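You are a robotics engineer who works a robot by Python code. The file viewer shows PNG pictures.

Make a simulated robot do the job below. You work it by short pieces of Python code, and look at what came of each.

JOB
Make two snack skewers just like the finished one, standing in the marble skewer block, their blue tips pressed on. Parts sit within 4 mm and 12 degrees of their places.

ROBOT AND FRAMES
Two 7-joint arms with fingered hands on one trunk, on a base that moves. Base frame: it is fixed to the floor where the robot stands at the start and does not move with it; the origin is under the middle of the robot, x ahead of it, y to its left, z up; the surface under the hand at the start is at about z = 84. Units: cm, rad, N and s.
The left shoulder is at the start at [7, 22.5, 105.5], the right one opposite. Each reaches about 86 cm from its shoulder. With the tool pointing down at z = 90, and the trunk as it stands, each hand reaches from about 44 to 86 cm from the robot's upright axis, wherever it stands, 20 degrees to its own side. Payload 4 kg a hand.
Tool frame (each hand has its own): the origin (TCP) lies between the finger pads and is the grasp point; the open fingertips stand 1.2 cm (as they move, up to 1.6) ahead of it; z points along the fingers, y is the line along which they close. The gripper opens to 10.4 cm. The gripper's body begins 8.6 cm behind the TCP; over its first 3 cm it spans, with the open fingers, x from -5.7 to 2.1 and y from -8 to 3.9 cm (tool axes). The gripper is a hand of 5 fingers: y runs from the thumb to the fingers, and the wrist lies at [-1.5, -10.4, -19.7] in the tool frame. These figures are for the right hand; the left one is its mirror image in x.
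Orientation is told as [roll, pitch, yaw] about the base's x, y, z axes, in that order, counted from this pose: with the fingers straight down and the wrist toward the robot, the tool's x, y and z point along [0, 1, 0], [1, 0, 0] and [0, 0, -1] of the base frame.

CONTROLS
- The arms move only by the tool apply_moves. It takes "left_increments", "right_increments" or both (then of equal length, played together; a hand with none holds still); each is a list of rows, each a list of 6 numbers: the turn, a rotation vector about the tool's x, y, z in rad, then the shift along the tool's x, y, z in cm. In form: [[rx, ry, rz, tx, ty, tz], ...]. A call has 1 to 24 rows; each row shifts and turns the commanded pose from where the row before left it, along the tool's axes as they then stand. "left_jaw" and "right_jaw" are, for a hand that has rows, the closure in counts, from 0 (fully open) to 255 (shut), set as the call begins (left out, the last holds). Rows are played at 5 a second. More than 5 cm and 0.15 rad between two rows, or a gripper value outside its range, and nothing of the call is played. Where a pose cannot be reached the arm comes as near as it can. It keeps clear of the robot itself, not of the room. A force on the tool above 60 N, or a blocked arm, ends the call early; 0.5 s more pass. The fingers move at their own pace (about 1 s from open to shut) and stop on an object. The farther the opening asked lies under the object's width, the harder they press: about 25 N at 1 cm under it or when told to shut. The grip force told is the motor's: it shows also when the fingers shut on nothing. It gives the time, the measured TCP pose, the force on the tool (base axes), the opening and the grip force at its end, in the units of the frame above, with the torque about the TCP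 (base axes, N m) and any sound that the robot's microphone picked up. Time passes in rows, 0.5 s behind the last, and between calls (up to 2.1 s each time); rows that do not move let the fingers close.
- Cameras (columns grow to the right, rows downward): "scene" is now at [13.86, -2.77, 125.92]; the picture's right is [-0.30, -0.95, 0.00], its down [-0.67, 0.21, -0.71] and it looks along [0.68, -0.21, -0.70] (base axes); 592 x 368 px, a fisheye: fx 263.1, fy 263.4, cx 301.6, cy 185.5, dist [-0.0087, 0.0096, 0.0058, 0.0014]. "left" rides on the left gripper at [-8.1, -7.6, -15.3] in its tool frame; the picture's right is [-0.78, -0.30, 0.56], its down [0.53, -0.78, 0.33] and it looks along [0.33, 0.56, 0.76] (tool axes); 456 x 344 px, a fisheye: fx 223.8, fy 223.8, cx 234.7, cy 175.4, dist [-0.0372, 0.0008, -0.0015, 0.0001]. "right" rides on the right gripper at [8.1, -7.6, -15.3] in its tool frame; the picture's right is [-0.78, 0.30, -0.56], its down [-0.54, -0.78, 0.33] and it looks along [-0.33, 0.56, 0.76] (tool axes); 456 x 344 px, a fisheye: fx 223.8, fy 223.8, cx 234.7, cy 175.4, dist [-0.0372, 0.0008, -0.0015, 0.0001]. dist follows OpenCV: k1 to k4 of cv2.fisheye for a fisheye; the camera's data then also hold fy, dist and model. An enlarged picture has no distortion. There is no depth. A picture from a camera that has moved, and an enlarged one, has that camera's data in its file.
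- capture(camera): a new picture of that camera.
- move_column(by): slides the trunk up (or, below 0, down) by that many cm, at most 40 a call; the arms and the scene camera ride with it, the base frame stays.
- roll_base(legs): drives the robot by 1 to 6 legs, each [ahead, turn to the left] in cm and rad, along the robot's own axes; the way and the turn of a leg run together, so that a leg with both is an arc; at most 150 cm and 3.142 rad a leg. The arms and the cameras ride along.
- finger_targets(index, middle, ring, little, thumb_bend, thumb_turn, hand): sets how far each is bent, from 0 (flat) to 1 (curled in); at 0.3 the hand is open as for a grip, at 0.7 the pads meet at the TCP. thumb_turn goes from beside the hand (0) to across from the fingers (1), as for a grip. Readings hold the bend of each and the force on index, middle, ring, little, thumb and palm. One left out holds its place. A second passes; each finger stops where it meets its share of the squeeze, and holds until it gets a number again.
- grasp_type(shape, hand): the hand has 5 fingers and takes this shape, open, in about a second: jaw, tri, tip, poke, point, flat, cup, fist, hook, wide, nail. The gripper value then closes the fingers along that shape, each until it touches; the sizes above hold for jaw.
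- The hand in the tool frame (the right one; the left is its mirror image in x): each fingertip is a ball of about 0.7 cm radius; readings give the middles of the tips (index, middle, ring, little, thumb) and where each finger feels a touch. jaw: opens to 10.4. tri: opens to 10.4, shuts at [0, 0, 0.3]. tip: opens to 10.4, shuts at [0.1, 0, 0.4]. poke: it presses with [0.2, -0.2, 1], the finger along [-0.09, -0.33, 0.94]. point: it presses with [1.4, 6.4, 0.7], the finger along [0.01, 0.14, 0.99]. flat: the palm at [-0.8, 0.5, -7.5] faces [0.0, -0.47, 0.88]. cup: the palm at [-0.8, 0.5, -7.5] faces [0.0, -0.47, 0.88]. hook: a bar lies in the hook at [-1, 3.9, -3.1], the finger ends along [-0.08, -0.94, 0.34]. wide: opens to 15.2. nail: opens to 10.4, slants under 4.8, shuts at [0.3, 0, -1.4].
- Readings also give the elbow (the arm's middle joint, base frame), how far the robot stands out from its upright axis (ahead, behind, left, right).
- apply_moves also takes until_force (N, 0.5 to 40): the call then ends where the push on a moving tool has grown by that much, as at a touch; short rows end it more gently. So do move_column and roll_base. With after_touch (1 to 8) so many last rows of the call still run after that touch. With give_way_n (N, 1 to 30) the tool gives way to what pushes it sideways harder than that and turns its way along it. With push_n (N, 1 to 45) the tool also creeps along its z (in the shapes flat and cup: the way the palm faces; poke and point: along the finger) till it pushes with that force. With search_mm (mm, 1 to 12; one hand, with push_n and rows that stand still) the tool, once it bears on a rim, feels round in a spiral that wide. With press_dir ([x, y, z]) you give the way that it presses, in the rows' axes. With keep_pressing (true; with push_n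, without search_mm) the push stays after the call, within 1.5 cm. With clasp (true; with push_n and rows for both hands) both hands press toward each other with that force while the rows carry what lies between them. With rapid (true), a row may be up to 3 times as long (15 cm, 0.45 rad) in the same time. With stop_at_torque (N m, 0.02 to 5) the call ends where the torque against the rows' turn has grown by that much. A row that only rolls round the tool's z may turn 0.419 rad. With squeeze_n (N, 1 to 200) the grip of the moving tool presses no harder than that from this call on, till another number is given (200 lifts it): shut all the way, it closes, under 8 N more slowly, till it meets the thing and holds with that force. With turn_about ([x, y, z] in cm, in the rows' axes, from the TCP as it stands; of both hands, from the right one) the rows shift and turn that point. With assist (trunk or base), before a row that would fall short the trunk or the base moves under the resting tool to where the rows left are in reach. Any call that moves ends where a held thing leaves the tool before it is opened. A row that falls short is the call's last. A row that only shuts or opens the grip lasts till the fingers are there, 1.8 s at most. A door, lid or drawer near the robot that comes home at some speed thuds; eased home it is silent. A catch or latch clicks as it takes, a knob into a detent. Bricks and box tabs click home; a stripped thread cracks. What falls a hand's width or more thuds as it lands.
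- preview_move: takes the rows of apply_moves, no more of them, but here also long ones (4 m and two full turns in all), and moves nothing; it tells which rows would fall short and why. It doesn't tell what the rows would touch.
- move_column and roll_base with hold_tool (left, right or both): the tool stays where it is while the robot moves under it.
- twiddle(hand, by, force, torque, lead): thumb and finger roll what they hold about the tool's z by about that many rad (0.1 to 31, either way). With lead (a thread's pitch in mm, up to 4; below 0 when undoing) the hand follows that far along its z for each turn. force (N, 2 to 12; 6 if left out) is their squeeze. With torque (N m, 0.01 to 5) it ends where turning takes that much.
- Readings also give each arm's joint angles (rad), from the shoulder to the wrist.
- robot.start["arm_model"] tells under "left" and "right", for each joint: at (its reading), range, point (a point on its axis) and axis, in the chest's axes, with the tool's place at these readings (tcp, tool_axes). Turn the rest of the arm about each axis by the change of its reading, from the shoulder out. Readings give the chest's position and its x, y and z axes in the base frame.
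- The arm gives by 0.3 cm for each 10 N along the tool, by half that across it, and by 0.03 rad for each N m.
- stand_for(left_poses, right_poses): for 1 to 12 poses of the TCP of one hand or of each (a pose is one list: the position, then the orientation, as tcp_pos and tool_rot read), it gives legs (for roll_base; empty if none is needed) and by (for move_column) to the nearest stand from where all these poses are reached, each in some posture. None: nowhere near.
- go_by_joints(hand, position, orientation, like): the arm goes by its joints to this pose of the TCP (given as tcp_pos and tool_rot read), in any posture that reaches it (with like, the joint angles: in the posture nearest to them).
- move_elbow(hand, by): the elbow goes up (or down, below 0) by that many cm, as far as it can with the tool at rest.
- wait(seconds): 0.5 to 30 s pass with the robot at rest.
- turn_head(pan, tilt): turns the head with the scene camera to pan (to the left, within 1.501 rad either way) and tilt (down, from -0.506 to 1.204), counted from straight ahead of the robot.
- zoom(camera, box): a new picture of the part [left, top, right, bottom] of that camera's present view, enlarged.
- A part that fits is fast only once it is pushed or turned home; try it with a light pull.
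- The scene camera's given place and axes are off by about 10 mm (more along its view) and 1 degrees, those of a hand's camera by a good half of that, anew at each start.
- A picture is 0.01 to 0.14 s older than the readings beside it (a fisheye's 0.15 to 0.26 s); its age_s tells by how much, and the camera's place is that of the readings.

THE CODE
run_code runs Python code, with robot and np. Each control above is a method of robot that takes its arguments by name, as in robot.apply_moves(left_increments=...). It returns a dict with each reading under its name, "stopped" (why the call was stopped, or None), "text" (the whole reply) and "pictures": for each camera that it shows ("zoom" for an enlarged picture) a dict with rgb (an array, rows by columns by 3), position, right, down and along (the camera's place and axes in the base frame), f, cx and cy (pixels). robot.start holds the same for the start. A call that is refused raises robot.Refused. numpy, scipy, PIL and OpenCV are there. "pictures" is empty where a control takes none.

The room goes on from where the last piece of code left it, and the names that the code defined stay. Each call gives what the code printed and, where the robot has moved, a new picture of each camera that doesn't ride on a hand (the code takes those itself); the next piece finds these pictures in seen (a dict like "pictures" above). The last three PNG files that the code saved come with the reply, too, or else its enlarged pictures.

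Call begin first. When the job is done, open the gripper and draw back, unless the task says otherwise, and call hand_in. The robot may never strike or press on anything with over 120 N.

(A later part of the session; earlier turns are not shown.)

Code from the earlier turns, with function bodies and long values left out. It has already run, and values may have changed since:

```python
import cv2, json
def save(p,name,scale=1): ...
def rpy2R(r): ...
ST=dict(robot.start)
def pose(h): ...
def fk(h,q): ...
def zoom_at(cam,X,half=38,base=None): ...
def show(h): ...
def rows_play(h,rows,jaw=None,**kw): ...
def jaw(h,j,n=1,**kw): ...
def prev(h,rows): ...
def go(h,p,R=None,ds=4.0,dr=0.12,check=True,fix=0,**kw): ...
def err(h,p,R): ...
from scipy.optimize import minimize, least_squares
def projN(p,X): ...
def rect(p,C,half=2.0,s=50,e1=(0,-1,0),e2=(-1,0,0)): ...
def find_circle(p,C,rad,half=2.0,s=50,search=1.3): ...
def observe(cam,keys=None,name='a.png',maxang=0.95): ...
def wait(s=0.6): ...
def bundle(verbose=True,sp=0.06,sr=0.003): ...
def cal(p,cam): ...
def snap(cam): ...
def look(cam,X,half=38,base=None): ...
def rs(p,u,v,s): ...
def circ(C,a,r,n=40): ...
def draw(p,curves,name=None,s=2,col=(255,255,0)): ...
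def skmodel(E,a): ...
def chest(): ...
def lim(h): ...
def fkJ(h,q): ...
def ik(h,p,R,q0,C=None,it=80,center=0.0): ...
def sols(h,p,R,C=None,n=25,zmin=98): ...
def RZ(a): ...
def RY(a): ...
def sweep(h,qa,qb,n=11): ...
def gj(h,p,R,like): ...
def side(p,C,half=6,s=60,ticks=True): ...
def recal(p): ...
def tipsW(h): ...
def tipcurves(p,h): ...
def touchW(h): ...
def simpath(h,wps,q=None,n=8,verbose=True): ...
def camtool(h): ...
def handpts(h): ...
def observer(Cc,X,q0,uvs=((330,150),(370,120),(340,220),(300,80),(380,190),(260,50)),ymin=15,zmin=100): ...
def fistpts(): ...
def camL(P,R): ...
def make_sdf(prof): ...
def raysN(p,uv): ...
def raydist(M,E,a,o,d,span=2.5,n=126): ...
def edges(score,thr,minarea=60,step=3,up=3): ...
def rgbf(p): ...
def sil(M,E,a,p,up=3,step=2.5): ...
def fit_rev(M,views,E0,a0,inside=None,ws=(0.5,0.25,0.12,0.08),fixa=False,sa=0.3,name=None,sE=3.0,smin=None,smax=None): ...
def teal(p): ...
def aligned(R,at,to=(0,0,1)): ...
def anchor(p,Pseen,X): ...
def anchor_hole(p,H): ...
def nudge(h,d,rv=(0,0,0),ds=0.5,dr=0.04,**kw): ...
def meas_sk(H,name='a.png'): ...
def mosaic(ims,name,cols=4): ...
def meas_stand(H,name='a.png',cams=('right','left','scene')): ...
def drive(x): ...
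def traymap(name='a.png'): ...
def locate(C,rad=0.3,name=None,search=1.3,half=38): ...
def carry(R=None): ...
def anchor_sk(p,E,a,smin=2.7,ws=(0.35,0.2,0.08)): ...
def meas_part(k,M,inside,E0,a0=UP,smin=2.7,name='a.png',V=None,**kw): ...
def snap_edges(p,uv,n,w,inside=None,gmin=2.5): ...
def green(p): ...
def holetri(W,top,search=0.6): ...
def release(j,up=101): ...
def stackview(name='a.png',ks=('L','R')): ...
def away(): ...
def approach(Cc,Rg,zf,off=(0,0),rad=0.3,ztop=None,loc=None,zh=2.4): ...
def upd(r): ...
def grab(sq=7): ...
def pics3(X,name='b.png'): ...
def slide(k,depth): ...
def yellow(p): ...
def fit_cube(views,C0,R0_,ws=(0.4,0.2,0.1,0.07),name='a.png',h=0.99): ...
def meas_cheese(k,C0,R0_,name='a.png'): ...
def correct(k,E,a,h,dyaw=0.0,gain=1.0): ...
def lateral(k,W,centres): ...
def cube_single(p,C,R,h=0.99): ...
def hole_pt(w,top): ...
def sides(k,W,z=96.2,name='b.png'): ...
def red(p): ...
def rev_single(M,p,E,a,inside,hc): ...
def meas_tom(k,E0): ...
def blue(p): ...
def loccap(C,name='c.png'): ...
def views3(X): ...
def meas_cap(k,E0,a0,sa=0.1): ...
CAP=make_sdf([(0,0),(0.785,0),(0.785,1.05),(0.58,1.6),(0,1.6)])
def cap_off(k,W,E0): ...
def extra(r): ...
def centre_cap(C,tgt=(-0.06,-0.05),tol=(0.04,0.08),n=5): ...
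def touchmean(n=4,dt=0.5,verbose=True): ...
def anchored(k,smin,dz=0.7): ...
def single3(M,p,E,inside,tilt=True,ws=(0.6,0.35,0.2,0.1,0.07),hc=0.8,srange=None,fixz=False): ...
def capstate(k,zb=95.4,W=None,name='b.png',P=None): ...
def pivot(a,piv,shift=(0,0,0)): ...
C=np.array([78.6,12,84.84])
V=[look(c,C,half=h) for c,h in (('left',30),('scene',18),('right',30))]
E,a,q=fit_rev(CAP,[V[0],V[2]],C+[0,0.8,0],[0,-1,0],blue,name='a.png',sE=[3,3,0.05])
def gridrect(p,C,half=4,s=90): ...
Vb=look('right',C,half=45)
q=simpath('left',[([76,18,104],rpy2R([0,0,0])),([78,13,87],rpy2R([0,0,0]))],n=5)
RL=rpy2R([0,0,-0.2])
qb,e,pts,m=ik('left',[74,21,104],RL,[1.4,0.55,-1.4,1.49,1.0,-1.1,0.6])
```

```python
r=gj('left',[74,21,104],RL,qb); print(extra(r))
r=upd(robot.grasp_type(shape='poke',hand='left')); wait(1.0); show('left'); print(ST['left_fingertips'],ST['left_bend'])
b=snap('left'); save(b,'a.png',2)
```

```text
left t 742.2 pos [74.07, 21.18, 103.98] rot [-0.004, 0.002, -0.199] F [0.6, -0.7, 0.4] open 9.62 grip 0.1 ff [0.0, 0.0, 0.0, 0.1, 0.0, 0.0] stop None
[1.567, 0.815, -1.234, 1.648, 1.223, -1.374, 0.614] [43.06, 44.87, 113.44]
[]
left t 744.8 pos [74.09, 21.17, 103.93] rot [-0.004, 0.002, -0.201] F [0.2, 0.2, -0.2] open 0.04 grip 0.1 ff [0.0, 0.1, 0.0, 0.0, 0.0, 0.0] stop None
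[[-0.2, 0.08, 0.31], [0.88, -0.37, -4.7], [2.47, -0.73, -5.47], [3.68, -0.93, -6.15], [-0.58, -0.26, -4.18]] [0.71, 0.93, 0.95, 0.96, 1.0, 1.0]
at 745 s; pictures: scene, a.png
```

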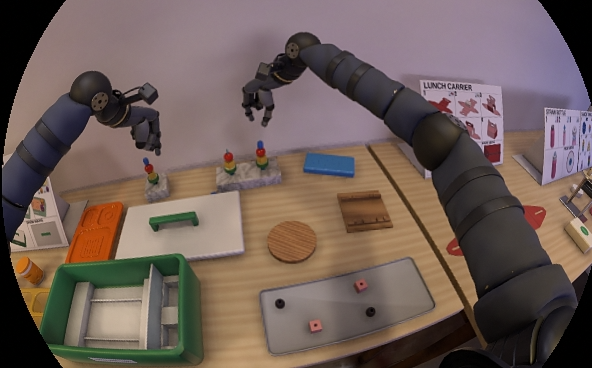

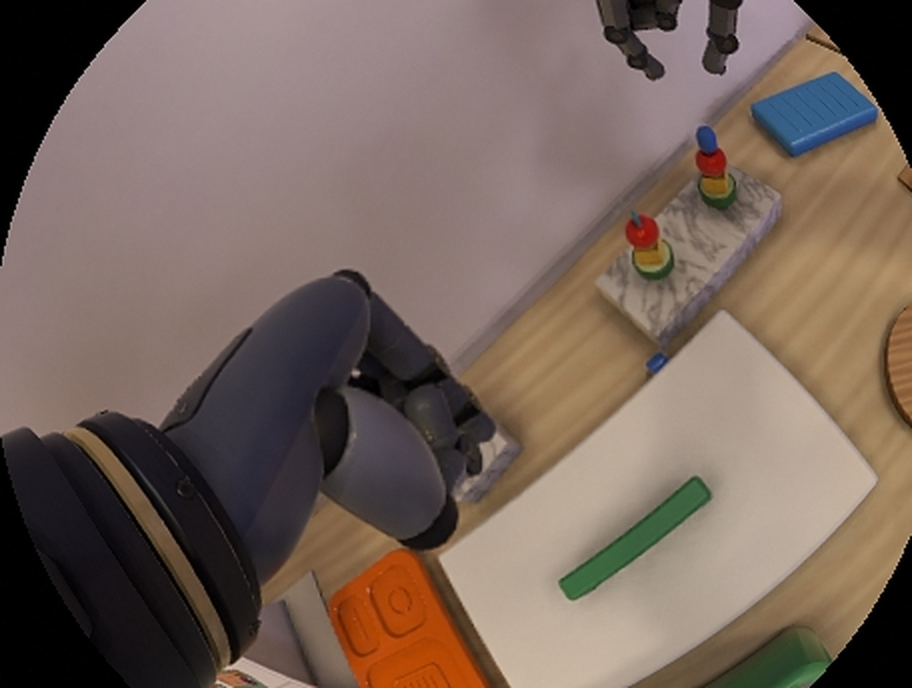

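```python
RL=rpy2R([0,0,0.0])
def tipL(): return tipsW('left')[0]
tl=np.array([-0.2,0.08,0.31])
Cf=np.array([78.04,11.9,84.84])
go('left',np.array([78.1,13.5,98])-RL@tl,RL,ds=2); 
r=go('left',np.array([78.1,12.1,89.5])-RL@tl,RL,ds=0.8,until_force=3); wait(1.0); show('left'); print(extra(r),tipL(),ST['left_elbow'])
def lview(C,name='a.png',hs=(55,45,30)):
    V=[look(c,C,half=h) for c,h in zip(('left','right','scene'),hs)]
    ims=[cv2.resize(draw(v,[circ(tipL(),tipL()-v['position'],0.7),circ(C+[0,0.8,0],[0,1,0],0.785),circ(C+[0,-0.8,0],[0,1,0],0.58)]),(700,700),interpolation=cv2.INTER_AREA) for v in V]
    mosaic(ims[:2],name,2); return V
V=lview(Cf,hs=(70,50,30))
```

```text
left t 751.5 pos [78.14, 12.35, 89.73] rot [-0.004, 0.002, 0.002] F [0.2, 0.1, 0.4] open 0.04 grip 0.0 ff [0.1, 0.0, 0.0, 0.0, 0.0, 0.1] stop None
["left joints allow a turn about the tool's z of: [1.745, -1.745]"] [78.22  12.149 89.421] [47.87, 38.01, 107.64]
at 751 s; pictures: scene, a.png
```

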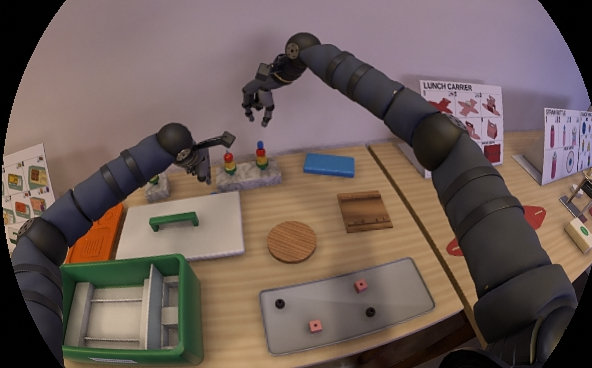

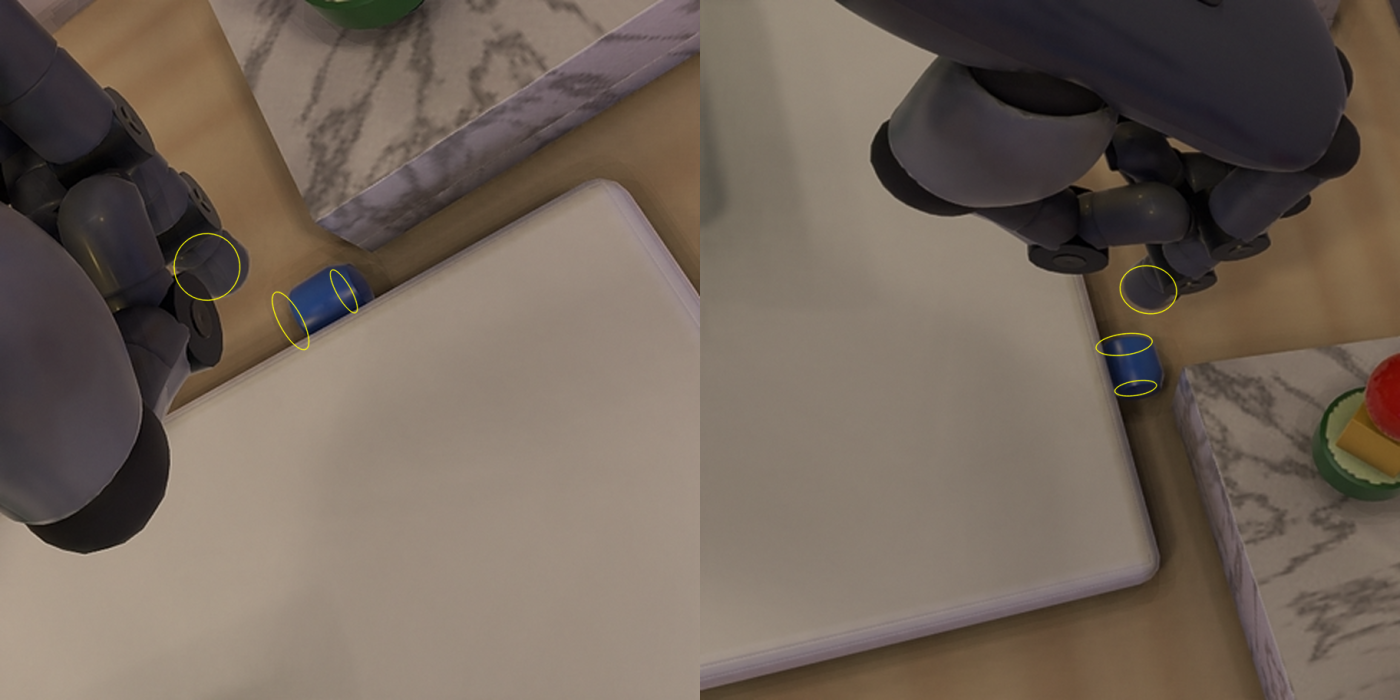

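```python
Cf=np.array([78.13,11.75,84.84])
t=tipL(); nudge('left',[78.2-t[0],11.9-t[1],87.2-t[2]],ds=0.4,until_force=2); wait(0.6); print(tipL())
r=nudge('left',[0,0,-1.2],ds=0.08,until_force=1.5); wait(1.0); show('left'); print(extra(r),tipL(),ST['left_mean force'],ST['left_touch'])
V=lview(Cf,hs=(50,35,30))
```

```text
[78.15  12.029 87.241]
STOPPED stopped in row 16 (left hand): the force on the tool changed by as much as was asked; the commanded pose now lies on the row's line, as far along as the tool got
left t 758.7 pos [78.12, 12.12, 86.58] rot [-0.004, 0.002, 0.002] F [-0.4, -0.2, 0.8] open 0.04 grip 0.1 ff [0.0, 0.0, 0.1, 0.0, 0.0, 0.0] stop None
["left joints allow a turn about the tool's z of: [1.745, -1.745]", "stopped in row 16 (left hand): the force on the tool changed by as much as was asked; the commanded pose now lies on the row's line, as far along as the tool got"] [77.97  11.948 86.241] [-0.19, 0.09, 0.34] None
at 759 s; pictures: scene, a.png
```

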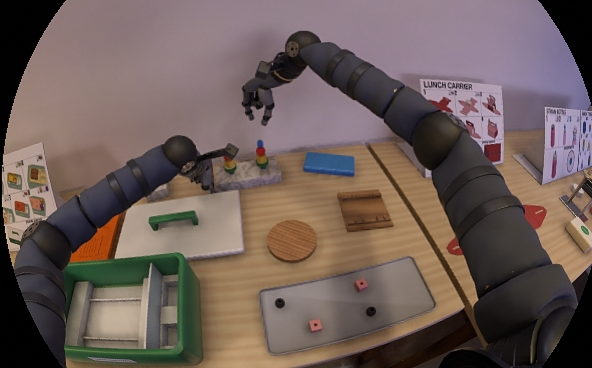

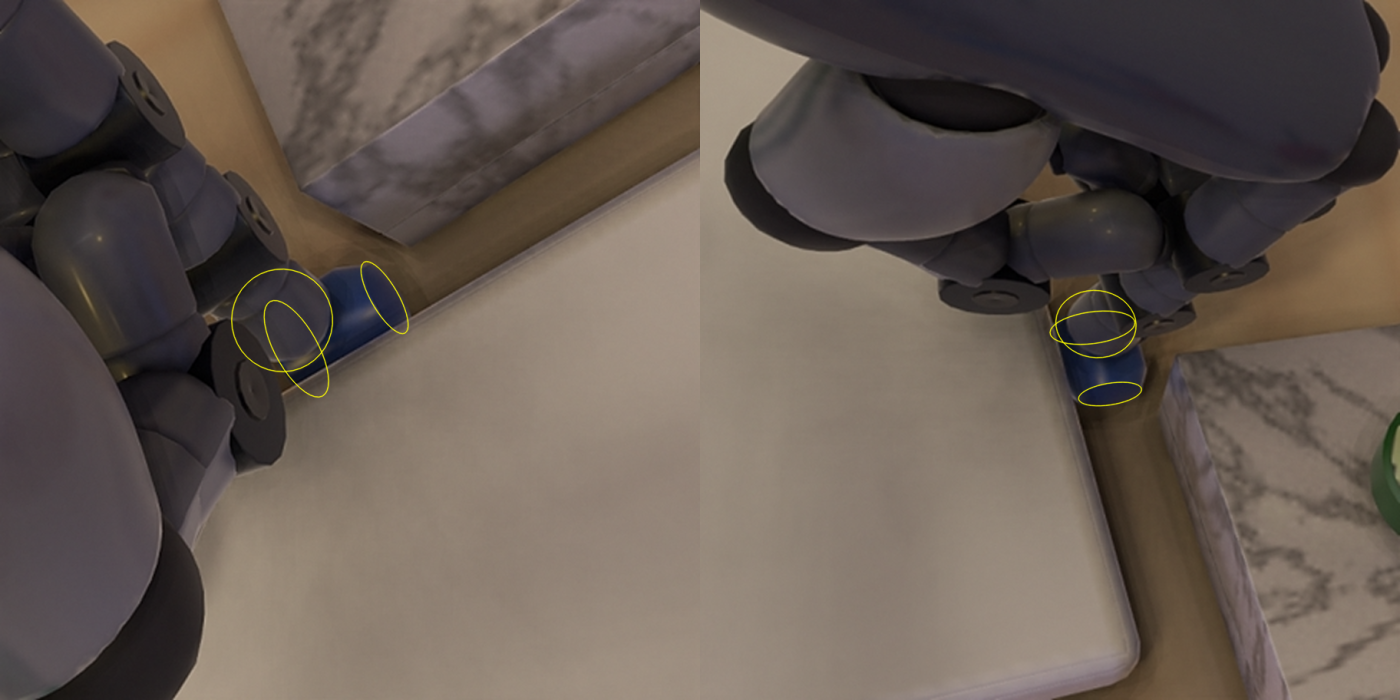

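```python
r=nudge('left',[0.12,0,0],ds=0.1)
r=rows_play('left',[[0]*6]*4,push_n=2,press_dir=[0,0,1]); show('left'); print(extra(r),tipL(),ST['left_touch'])
r=nudge('left',[0.0,1.2,0],ds=0.12,push_n=2,press_dir=[0,0,1]); wait(1.0); show('left'); print(extra(r),tipL(),ST['left_touch'],ST['left_mean force'])
V=lview(Cf+[0,1.2,0],hs=(50,35,30))
```

```text
left t 761.0 pos [78.29, 12.08, 86.45] rot [-0.004, 0.001, 0.002] F [0.4, 0.0, 1.6] open 0.04 grip 0.0 ff [2.2, 0.0, 0.1, 0.0, 0.0, 0.0] stop None
["left joints allow a turn about the tool's z of: [1.745, -1.745]"] [78.31  11.899 86.111] [[-0.39, 0.15, 1.01], None, None, None, None]
left t 764.5 pos [78.16, 13.37, 86.52] rot [-0.004, 0.002, 0.002] F [0.2, -0.5, 1.2] open 0.04 grip 0.1 ff [0.6, 0.0, 0.1, 0.1, 0.0, 0.0] stop None
["left joints allow a turn about the tool's z of: [1.745, -1.745]"] [78.05  13.129 86.391] [[-0.48, 0.13, 0.98], None, None, None, None] [0.26, -0.01, 0.57]
at 765 s; pictures: scene, a.png
```

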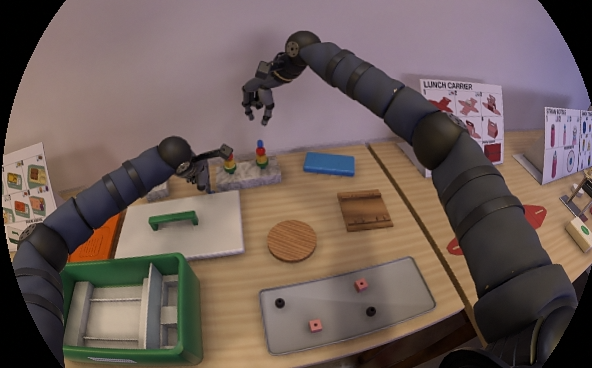

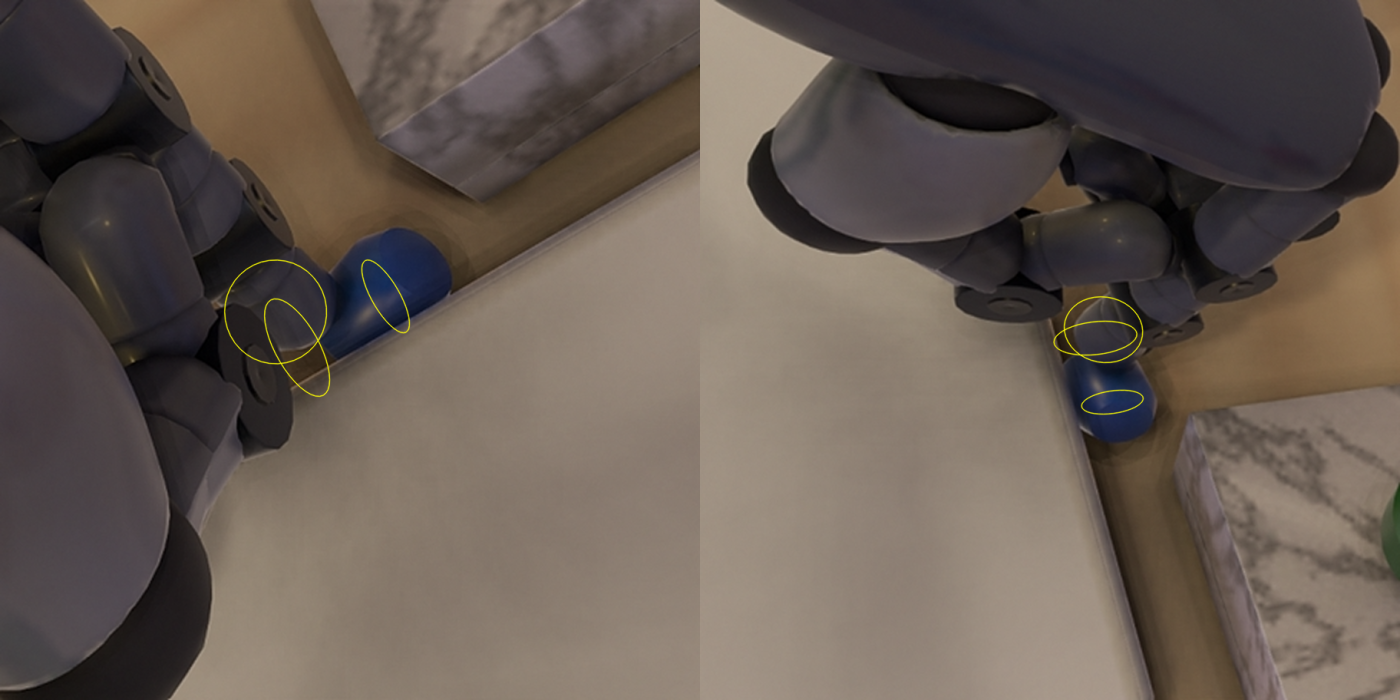

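```python
r=nudge('left',[0.0,-1.15,0],ds=0.1,push_n=1,press_dir=[0,0,1]); wait(0.6); show('left'); print(extra(r),tipL(),ST['left_touch'],ST['left_mean force'])
r=nudge('left',[0,0,0.4],ds=0.08); r=nudge('left',[0,0,2.0],ds=0.5)
RL2=rpy2R([0,-0.15,0.35])
go('left',np.array([78.1,13.0,89.5])-RL2@tl,RL2,ds=0.5,dr=0.04,until_force=3); wait(1.0); show('left'); print(tipL())
V=lview(Cf,hs=(60,40,30))
```

```text
left t 768.2 pos [78.11, 12.22, 86.36] rot [-0.004, 0.002, 0.002] F [-0.5, 0.0, -0.3] open 0.04 grip 0.1 ff [0.4, 0.0, 0.0, 0.0, 0.0, 0.0] stop None
["left joints allow a turn about the tool's z of: [1.745, -1.745]"] [78.01  11.989 86.061] [[-0.27, -0.09, 0.94], None, None, None, None] [-0.06, 0.37, 0.57]
left t 774.1 pos [77.91, 13.3, 89.81] rot [0.001, -0.154, 0.342] F [-0.9, -0.4, -0.4] open 0.04 grip 0.1 ff [0.0, 0.0, 0.1, 0.0, 0.0, 0.1] stop None
[78.086 13.151 89.524]
at 774 s; pictures: scene, a.png
```

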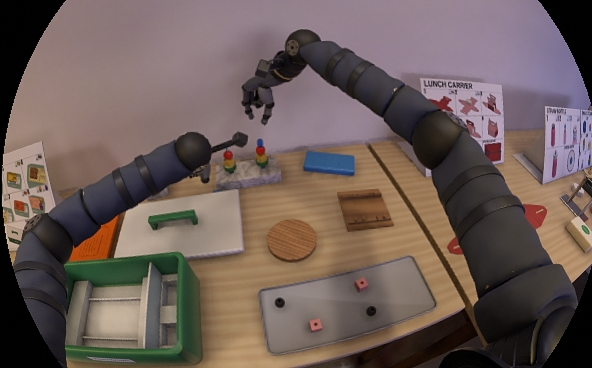

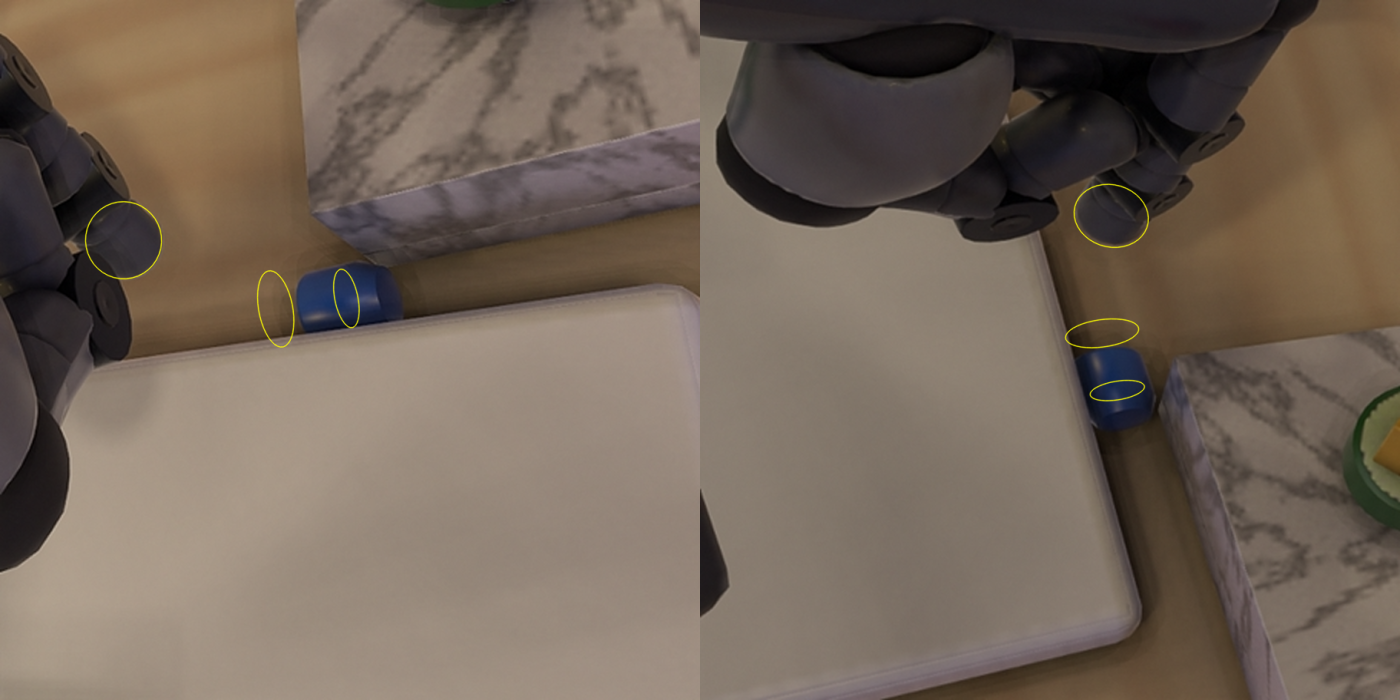

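```python
Cf=np.array([78.15,11.1,84.84])
p,R=pose('left'); t=p+R@tl
r=nudge('left',[78.1-t[0],10.6-t[1],88.3-t[2]],ds=0.4,until_force=2); wait(0.8)
p,R=pose('left'); t=p+R@tl; print(t)
r=nudge('left',[78.1-t[0],10.55-t[1],86.75-t[2]],ds=0.2,until_force=1.5); wait(0.8); p,R=pose('left'); t=p+R@tl; print(t,tipL(),ST['left_touch'])
V=lview(Cf,hs=(50,35,30))
```

```text
[77.987 10.646 88.486]
[78.137 10.516 86.706] [78.009 10.395 86.711] None
at 780 s; pictures: scene, a.png
```

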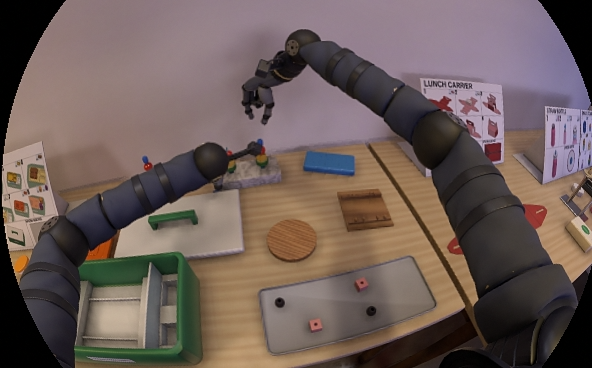

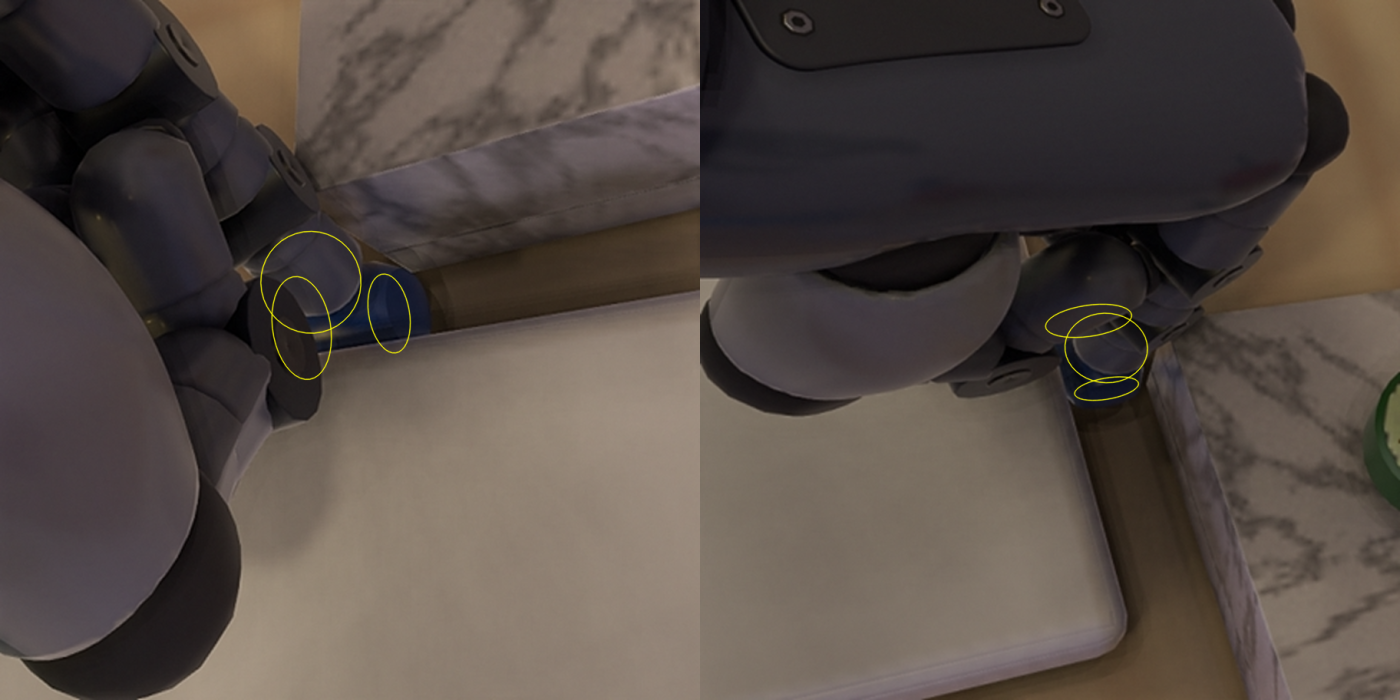

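```python
r=nudge('left',[0.03,-0.2,0],ds=0.1,until_force=2)
r=nudge('left',[0,0,-0.9],ds=0.07,until_force=1.2); wait(0.6); show('left'); p,R=pose('left'); print(p+R@tl,ST['left_touch'],ST['left_mean force'])
r=nudge('left',[0.0,1.5,0],ds=0.1,push_n=1,press_dir=[float(a) for a in R.T@np.array([0,0,-1.])]); wait(1.0); show('left'); p,R=pose('left'); print(p+R@tl,ST['left_touch'],ST['left_mean force'])
V=lview(Cf+[0,1.3,0],hs=(50,35,30))
```

```text
STOPPED stopped in row 10 (left hand): the force on the tool changed by as much as was asked; the commanded pose now lies on the row's line, as far along as the tool got
left t 784.0 pos [77.95, 10.55, 86.51] rot [0.005, -0.155, 0.349] F [0.6, -0.6, -0.6] open 0.04 grip 0.0 ff [0.0, 0.0, 0.0, 0.0, 0.0, 0.0] stop None
[78.137 10.407 86.215] None [-1.62, -0.75, 0.68]
left t 788.4 pos [77.94, 11.94, 86.47] rot [0.003, -0.155, 0.349] F [0.5, -0.4, 4.0] open 0.04 grip 0.1 ff [3.2, 0.0, 0.0, 0.0, 0.0, 0.0] stop None
[78.127 11.796 86.175] [[-0.38, 0.13, 0.97], None, None, None, None] [0.29, -0.27, 3.11]
at 789 s; pictures: scene, a.png
```

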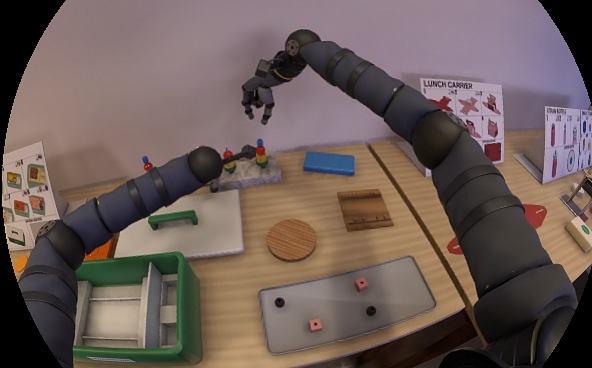

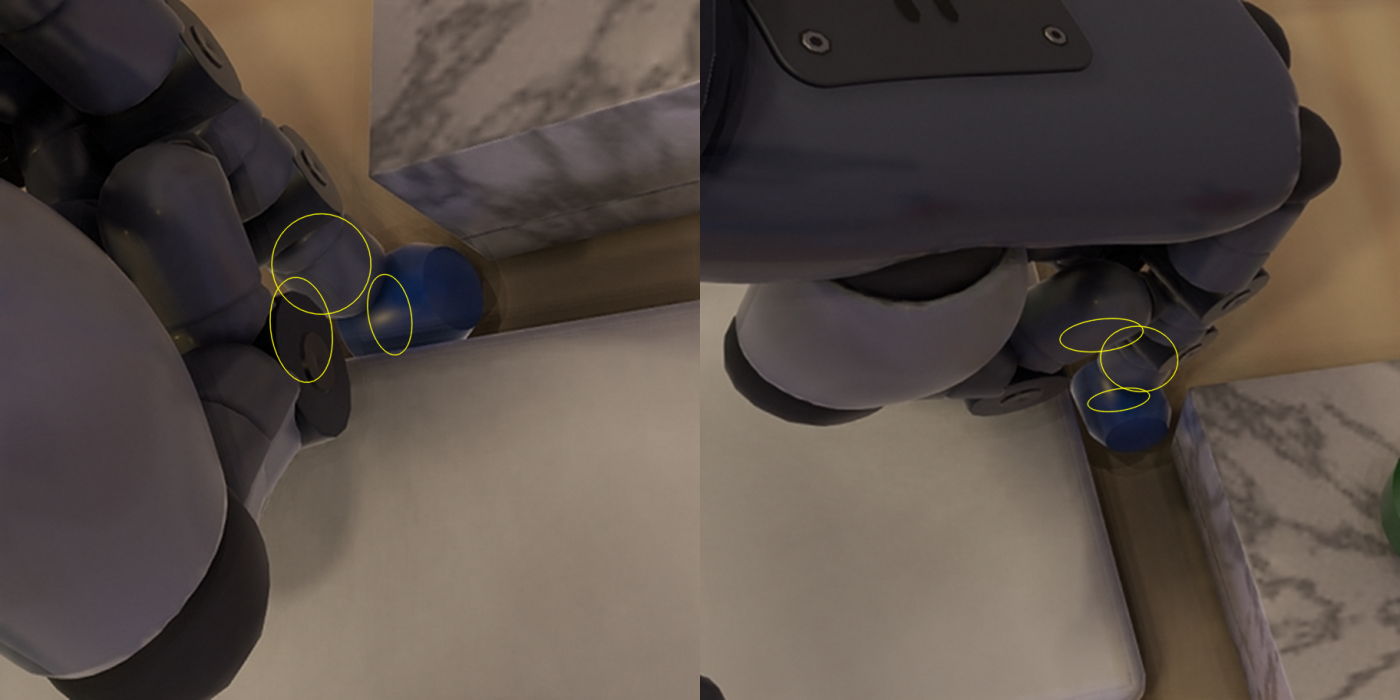

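```python
r=nudge('left',[0,0,0.5],ds=0.05); r=nudge('left',[0,0,2.0],ds=0.5)
r=nudge('left',[0,2.5,1.0],ds=0.5); wait(1.0); show('left'); print(ST['left_fingertips'][0])
def loclying(C,ax=(0,-1,0),cams=('left','right'),name='b.png',zc=84.84,half=28):
    V=[look(c,C,half=half if c!='scene' else 16) for c in cams]; ax=np.array(ax,float)/np.linalg.norm(ax)
    out=[]
    for v in V:
        x=np.array([C[0],C[1],np.arctan2(ax[1],ax[0])])
        def un(x): a=np.array([np.cos(x[2]),np.sin(x[2]),0]); return np.array([x[0],x[1],zc])-0.8*a,a
        for w in (0.6,0.4,0.25,0.12,0.08):
            E,a=un(x); sc=v['f']/((E-v['position'])@v['along']); uv,n=sil(CAP,E,a,v); uv=snap_edges(v,uv,n,max(2.5,w*sc),blue); d=raysN(v,uv)
            res=lambda x_: np.r_[raydist(CAP,*un(x_),v['position'],d),(x_[2]-x[2])*0.05]
            x=least_squares(res,x,loss='cauchy',f_scale=max(0.02,w/5),jac=lambda x:np.stack([(res(x+dx)-res(x-dx))/(2*dx.sum()) for dx in np.diag([4e-3,4e-3,4e-3])],1),max_nfev=20).x
        E,a=un(x); rr=raydist(CAP,E,a,v['position'],d); ok=np.abs(rr)<0.04
        print(v['cam'],'centre',x[:2],'yaw',np.degrees(x[2]).round(1),ok.sum(),len(ok))
        im=draw(v,[circ(E+a*s,a,r) for r,s in CAP['prof'] if r>0.05],s=2)
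        for (u,vv),o in zip(uv,ok): cv2.circle(im,(int((u+.5)*2),int((vv+.5)*2)),2,(0,255,0) if o else (255,0,0),-1)
        out.append((x,cv2.resize(im,(700,700),interpolation=cv2.INTER_AREA)))
    mosaic([o[1] for o in out],name,len(out)); return [o[0] for o in out]
xs=loclying(np.array([78.15,11.2,84.84]))
```

```text
left t 794.7 pos [77.99, 14.44, 89.81] rot [0.002, -0.154, 0.35] F [-0.3, 0.5, 0.1] open 0.04 grip 0.0 ff [0.1, 0.1, 0.0, 0.1, 0.1, 0.0] stop None
[-0.29, -0.04, 0.23]
left centre [77.729 11.146] yaw -85.7 97 97
right centre [77.952 11.249] yaw -86.3 70 70
at 795 s; pictures: scene, b.png
```

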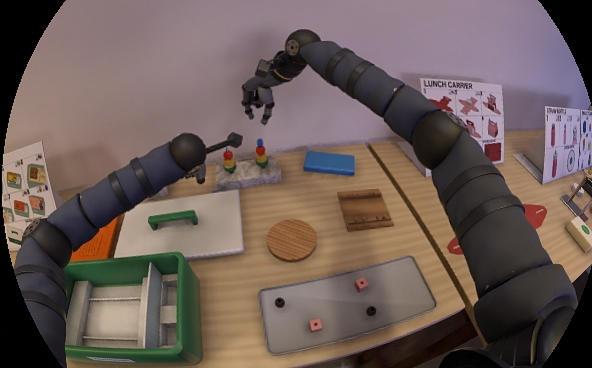

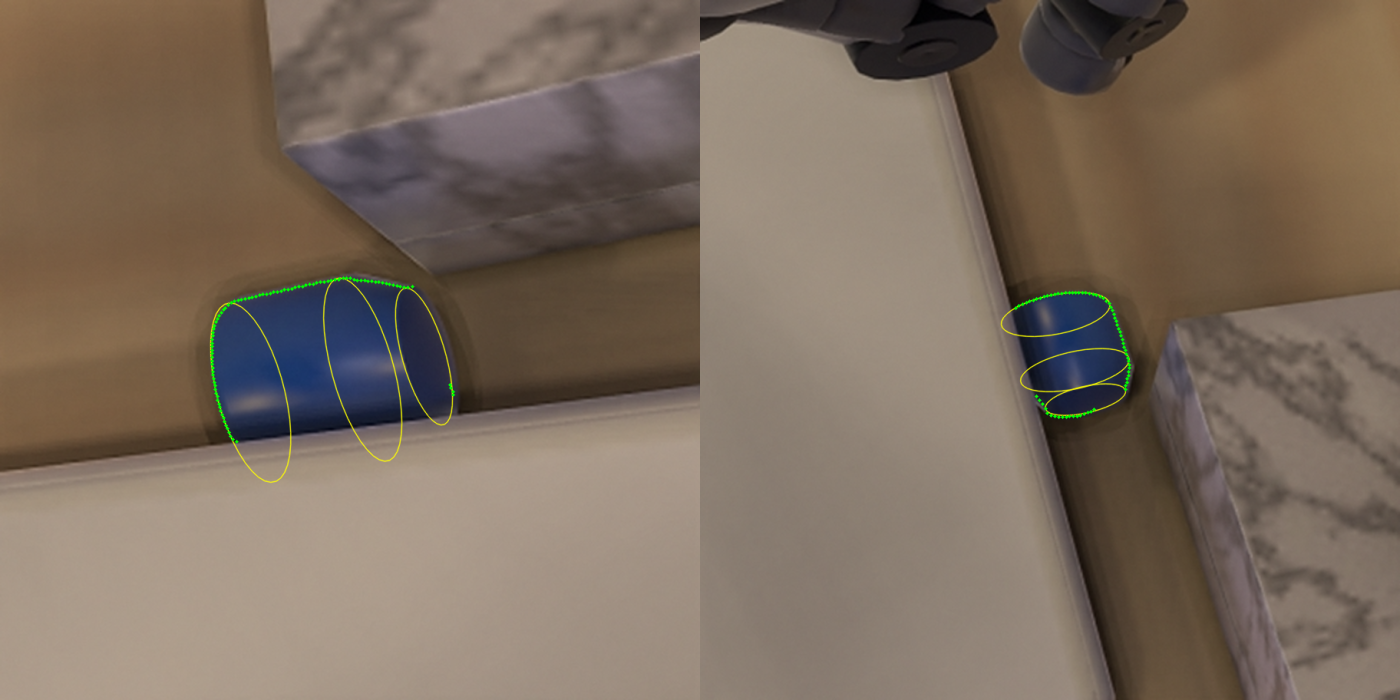

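```python
Cf=np.array([77.85,11.2,84.84])
RL3=rpy2R([0,-0.25,0.4])
def tl_(): p,R=pose('left'); return p+R@tl
go('left',np.array([78.05,9.5,89.3])-RL3@tl,RL3,ds=0.5,dr=0.04,until_force=2.5); wait(1.0); show('left'); print(tl_())
t=tl_(); r=nudge('left',[78.05-t[0],9.45-t[1],87.6-t[2]],ds=0.2,until_force=1.5); wait(1.0); print(tl_(),ST['left_mean force'],ST['left_touch'])
V=lview(Cf,hs=(60,45,30))
```

```text
left t 798.1 pos [77.8, 9.54, 89.59] rot [0.002, -0.254, 0.393] F [-1.0, 0.8, -0.8] open 0.04 grip 0.1 ff [0.0, 0.1, 0.0, 0.0, 0.0, 0.0] stop None
[78.02   9.415 89.31 ]
[78.3    9.465 87.59 ] [-0.03, 0.12, -0.02] None
at 801 s; pictures: scene, a.png
```

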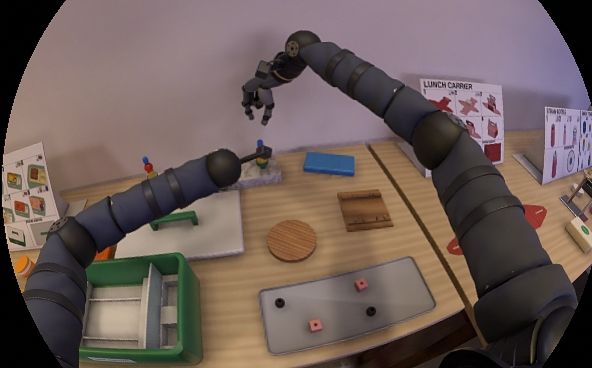

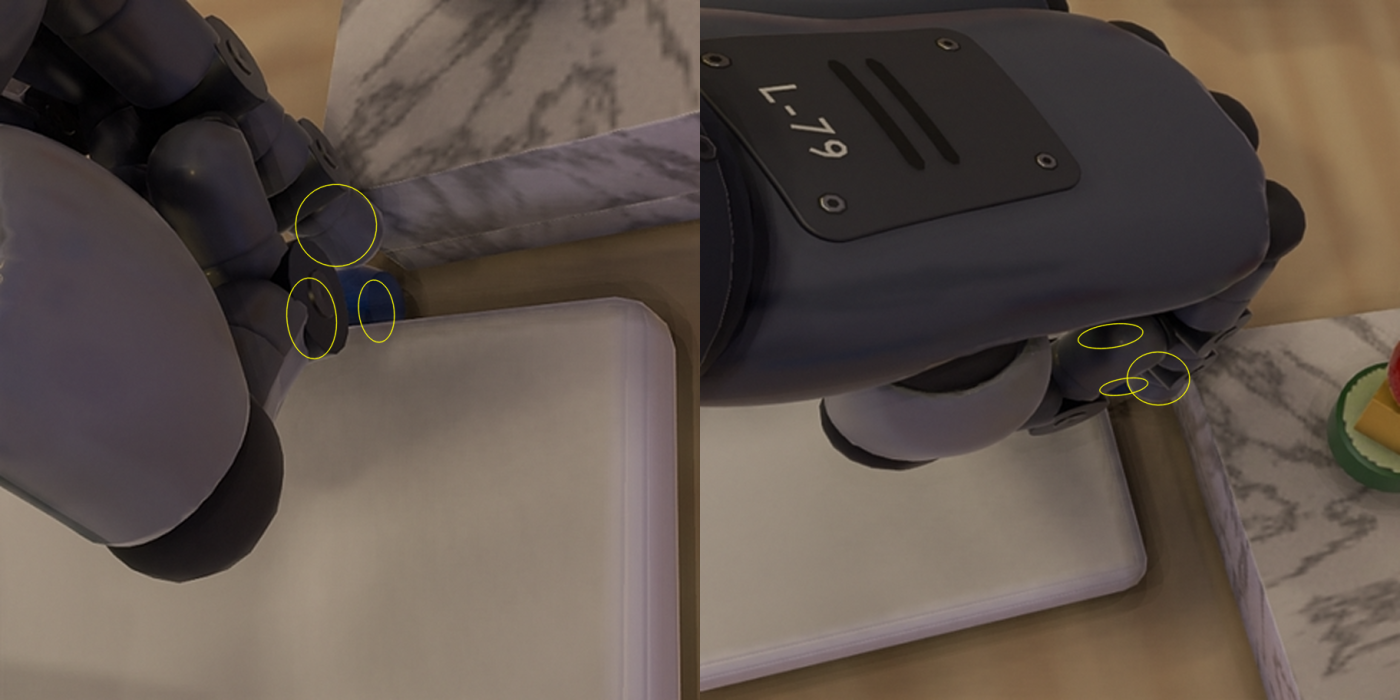

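```python
t=tl_(); r=nudge('left',[-0.25,0,-0.5],ds=0.15,until_force=1.5); wait(0.6); print(tl_())
t=tl_(); r=nudge('left',[0,0,85.5-t[2]],ds=0.1,until_force=1.5); wait(1.0); print(tl_(),ST['left_mean force'],ST['left_touch'],ST['left_finger forces'])
V=lview(Cf,hs=(60,45,30))
```

```text
[78.     9.365 87.08 ]
[77.91   9.595 85.4  ] [0.12, -0.15, -0.05] None [0.0, 0.0, 0.1, 0.0, 0.2, 0.0]
at 808 s; pictures: scene, a.png
```

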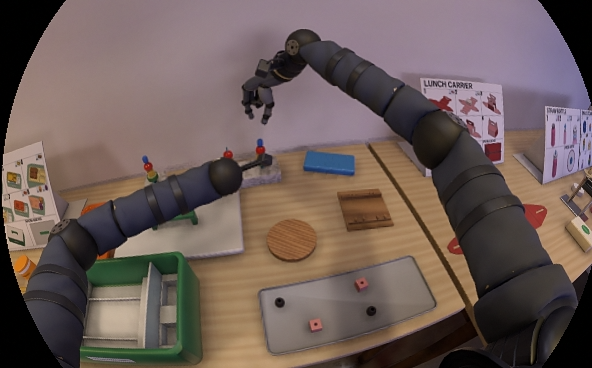

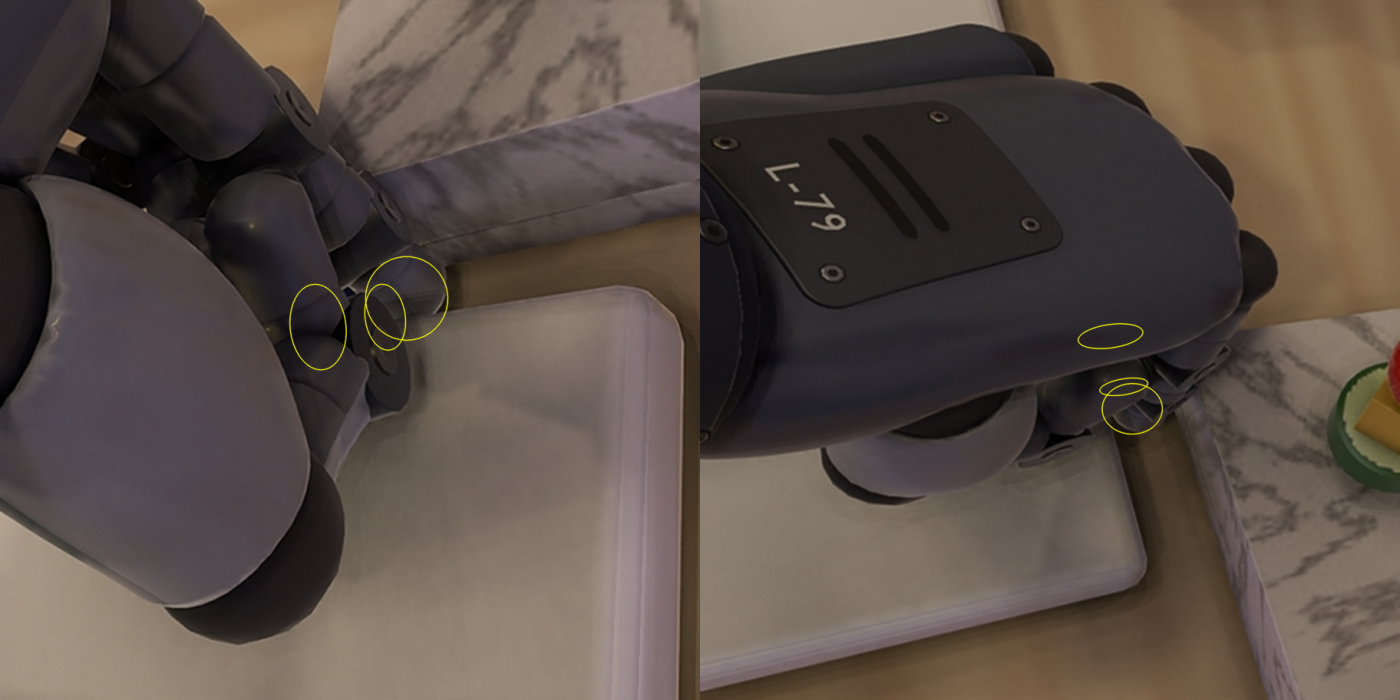

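```python
r=nudge('left',[0.05,4.3,0],ds=0.15,until_force=1.5); wait(0.6); print(tl_(),ST['left_mean force'],ST['left_touch'],extra(r))
r=nudge('left',[0,-0.3,0],ds=0.15); r=nudge('left',[0,0,4],ds=0.5)
go('left',np.array([78.0,17.5,90.5])-RL2@tl,RL2,ds=0.6,dr=0.04,until_force=2.5); wait(1.0)
Cf=np.array([77.9,15.3,84.84])
V=lview(Cf,hs=(70,50,30))
```

```text
[78.07  13.925 85.56 ] [-0.2, -0.03, 0.27] None ["left joints allow a turn about the tool's z of: [2.967, -1.92]"]
at 821 s; pictures: scene, a.png
```

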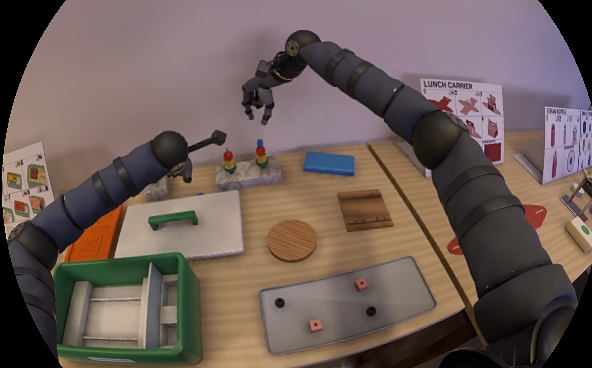

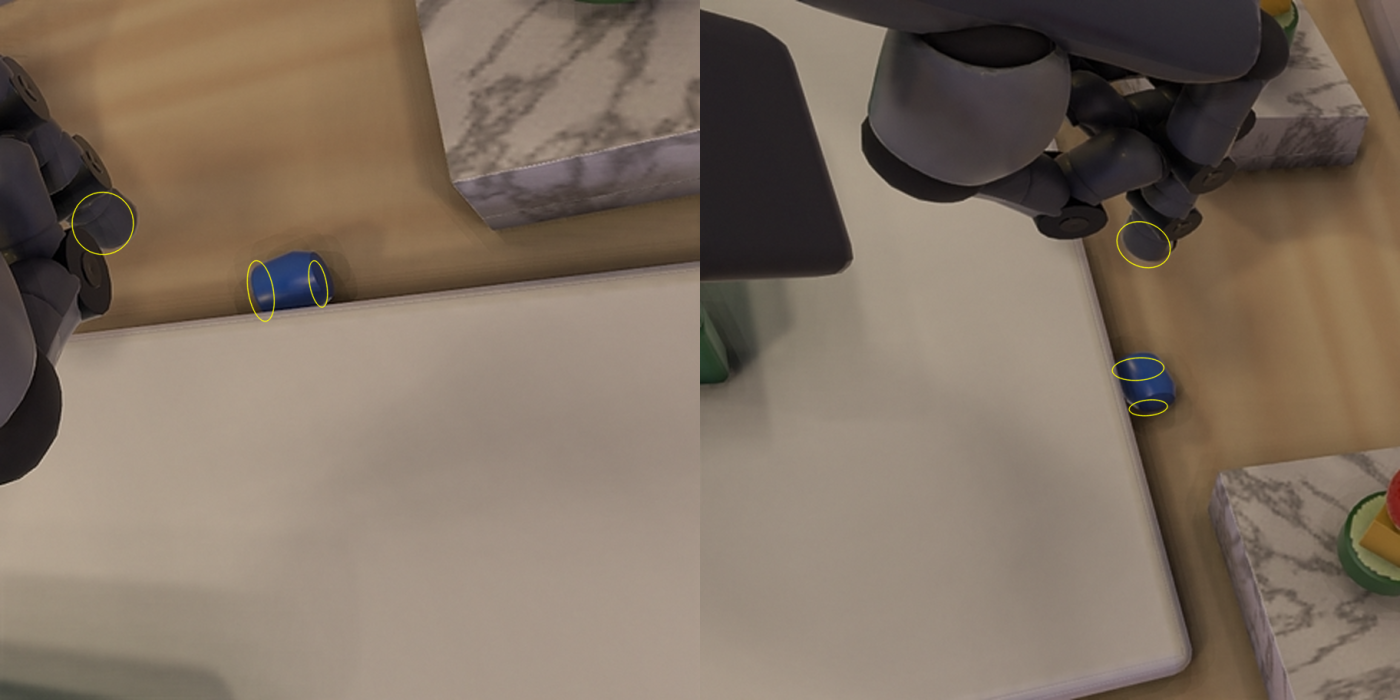

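```python
xs=loclying(np.array([78.0,15.3,84.84]),ax=(0.25,-0.97,0))
RE=rpy2R([0,0,-1.53])
for q,el,m in sols('left',[78.1,15.3,85.5],RE,zmin=96): print('  ',q,el,m)
print(ST['left_joint angles'])
q=simpath('left',[([76,17,99],RL2),([76,17,99],RE),([78.1,15.3,85.5],RE)],n=4)
```

```text
left centre [77.942 15.194] yaw -74.6 95 98
right centre [78.031 15.478] yaw -75.2 78 80
   [ 1.395  0.435 -1.423  0.785 -1.117  1.292  1.85 ] [ 49.42   34.46  107.438] 0.72
   [ 1.263  0.392 -1.047  0.784  1.697 -1.422 -1.252] [ 49.074  33.365 104.047] 0.58
   [ 1.607 -0.289  2.006  0.785  1.825  1.584  1.093] [ 51.176  14.71  112.856] 0.11
[1.377, 0.606, -1.41, 1.63, 0.639, -1.463, 1.381]
[ 1.406  0.613 -1.395  1.664  0.664 -1.505  1.374] 0.0 elb [ 46.894  39.746 108.262] 0.5
[ 1.437  0.616 -1.378  1.684  0.693 -1.542  1.363] 0.0 elb [ 46.96   39.839 109.164] 0.47
[ 1.469  0.617 -1.36   1.699  0.723 -1.578  1.351] 0.0 elb [ 47.031  39.878 110.08 ] 0.43
[ 1.501  0.617 -1.342  1.711  0.752 -1.613  1.339] 0.0 elb [ 47.106  39.863 111.011] 0.39
[ 1.492  0.744 -1.314  1.718  0.956 -1.285  0.859] 0.0 elb [ 44.65   43.31  111.009] 0.72
[ 1.49   0.783 -1.287  1.583  1.336 -1.097  0.208] 0.0 elb [ 43.817  44.298 111.083] 0.91
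[ 1.485  0.707 -1.237  1.326  1.721 -1.205 -0.492] 0.001 elb [ 45.384  42.366 110.926] 0.8
[ 1.518  0.53  -1.211  0.963  1.915 -1.516 -1.075] 0.0 elb [ 48.501  37.433 111.675] 0.49
[ 1.467  0.516 -1.222  0.945  1.901 -1.469 -1.112] 0.0 elb [ 48.633  37.    110.136] 0.54
[ 1.419  0.493 -1.232  0.911  1.888 -1.425 -1.155] 0.0 elb [ 48.798  36.327 108.648] 0.58
[ 1.374  0.462 -1.241  0.859  1.878 -1.385 -1.207] 0.0 elb [ 49.     35.38  107.208] 0.62
[ 1.332  0.42  -1.247  0.785  1.871 -1.35  -1.268] 0.0 elb [ 49.247  34.1   105.825] 0.66
at 821 s; pictures: b.png
```

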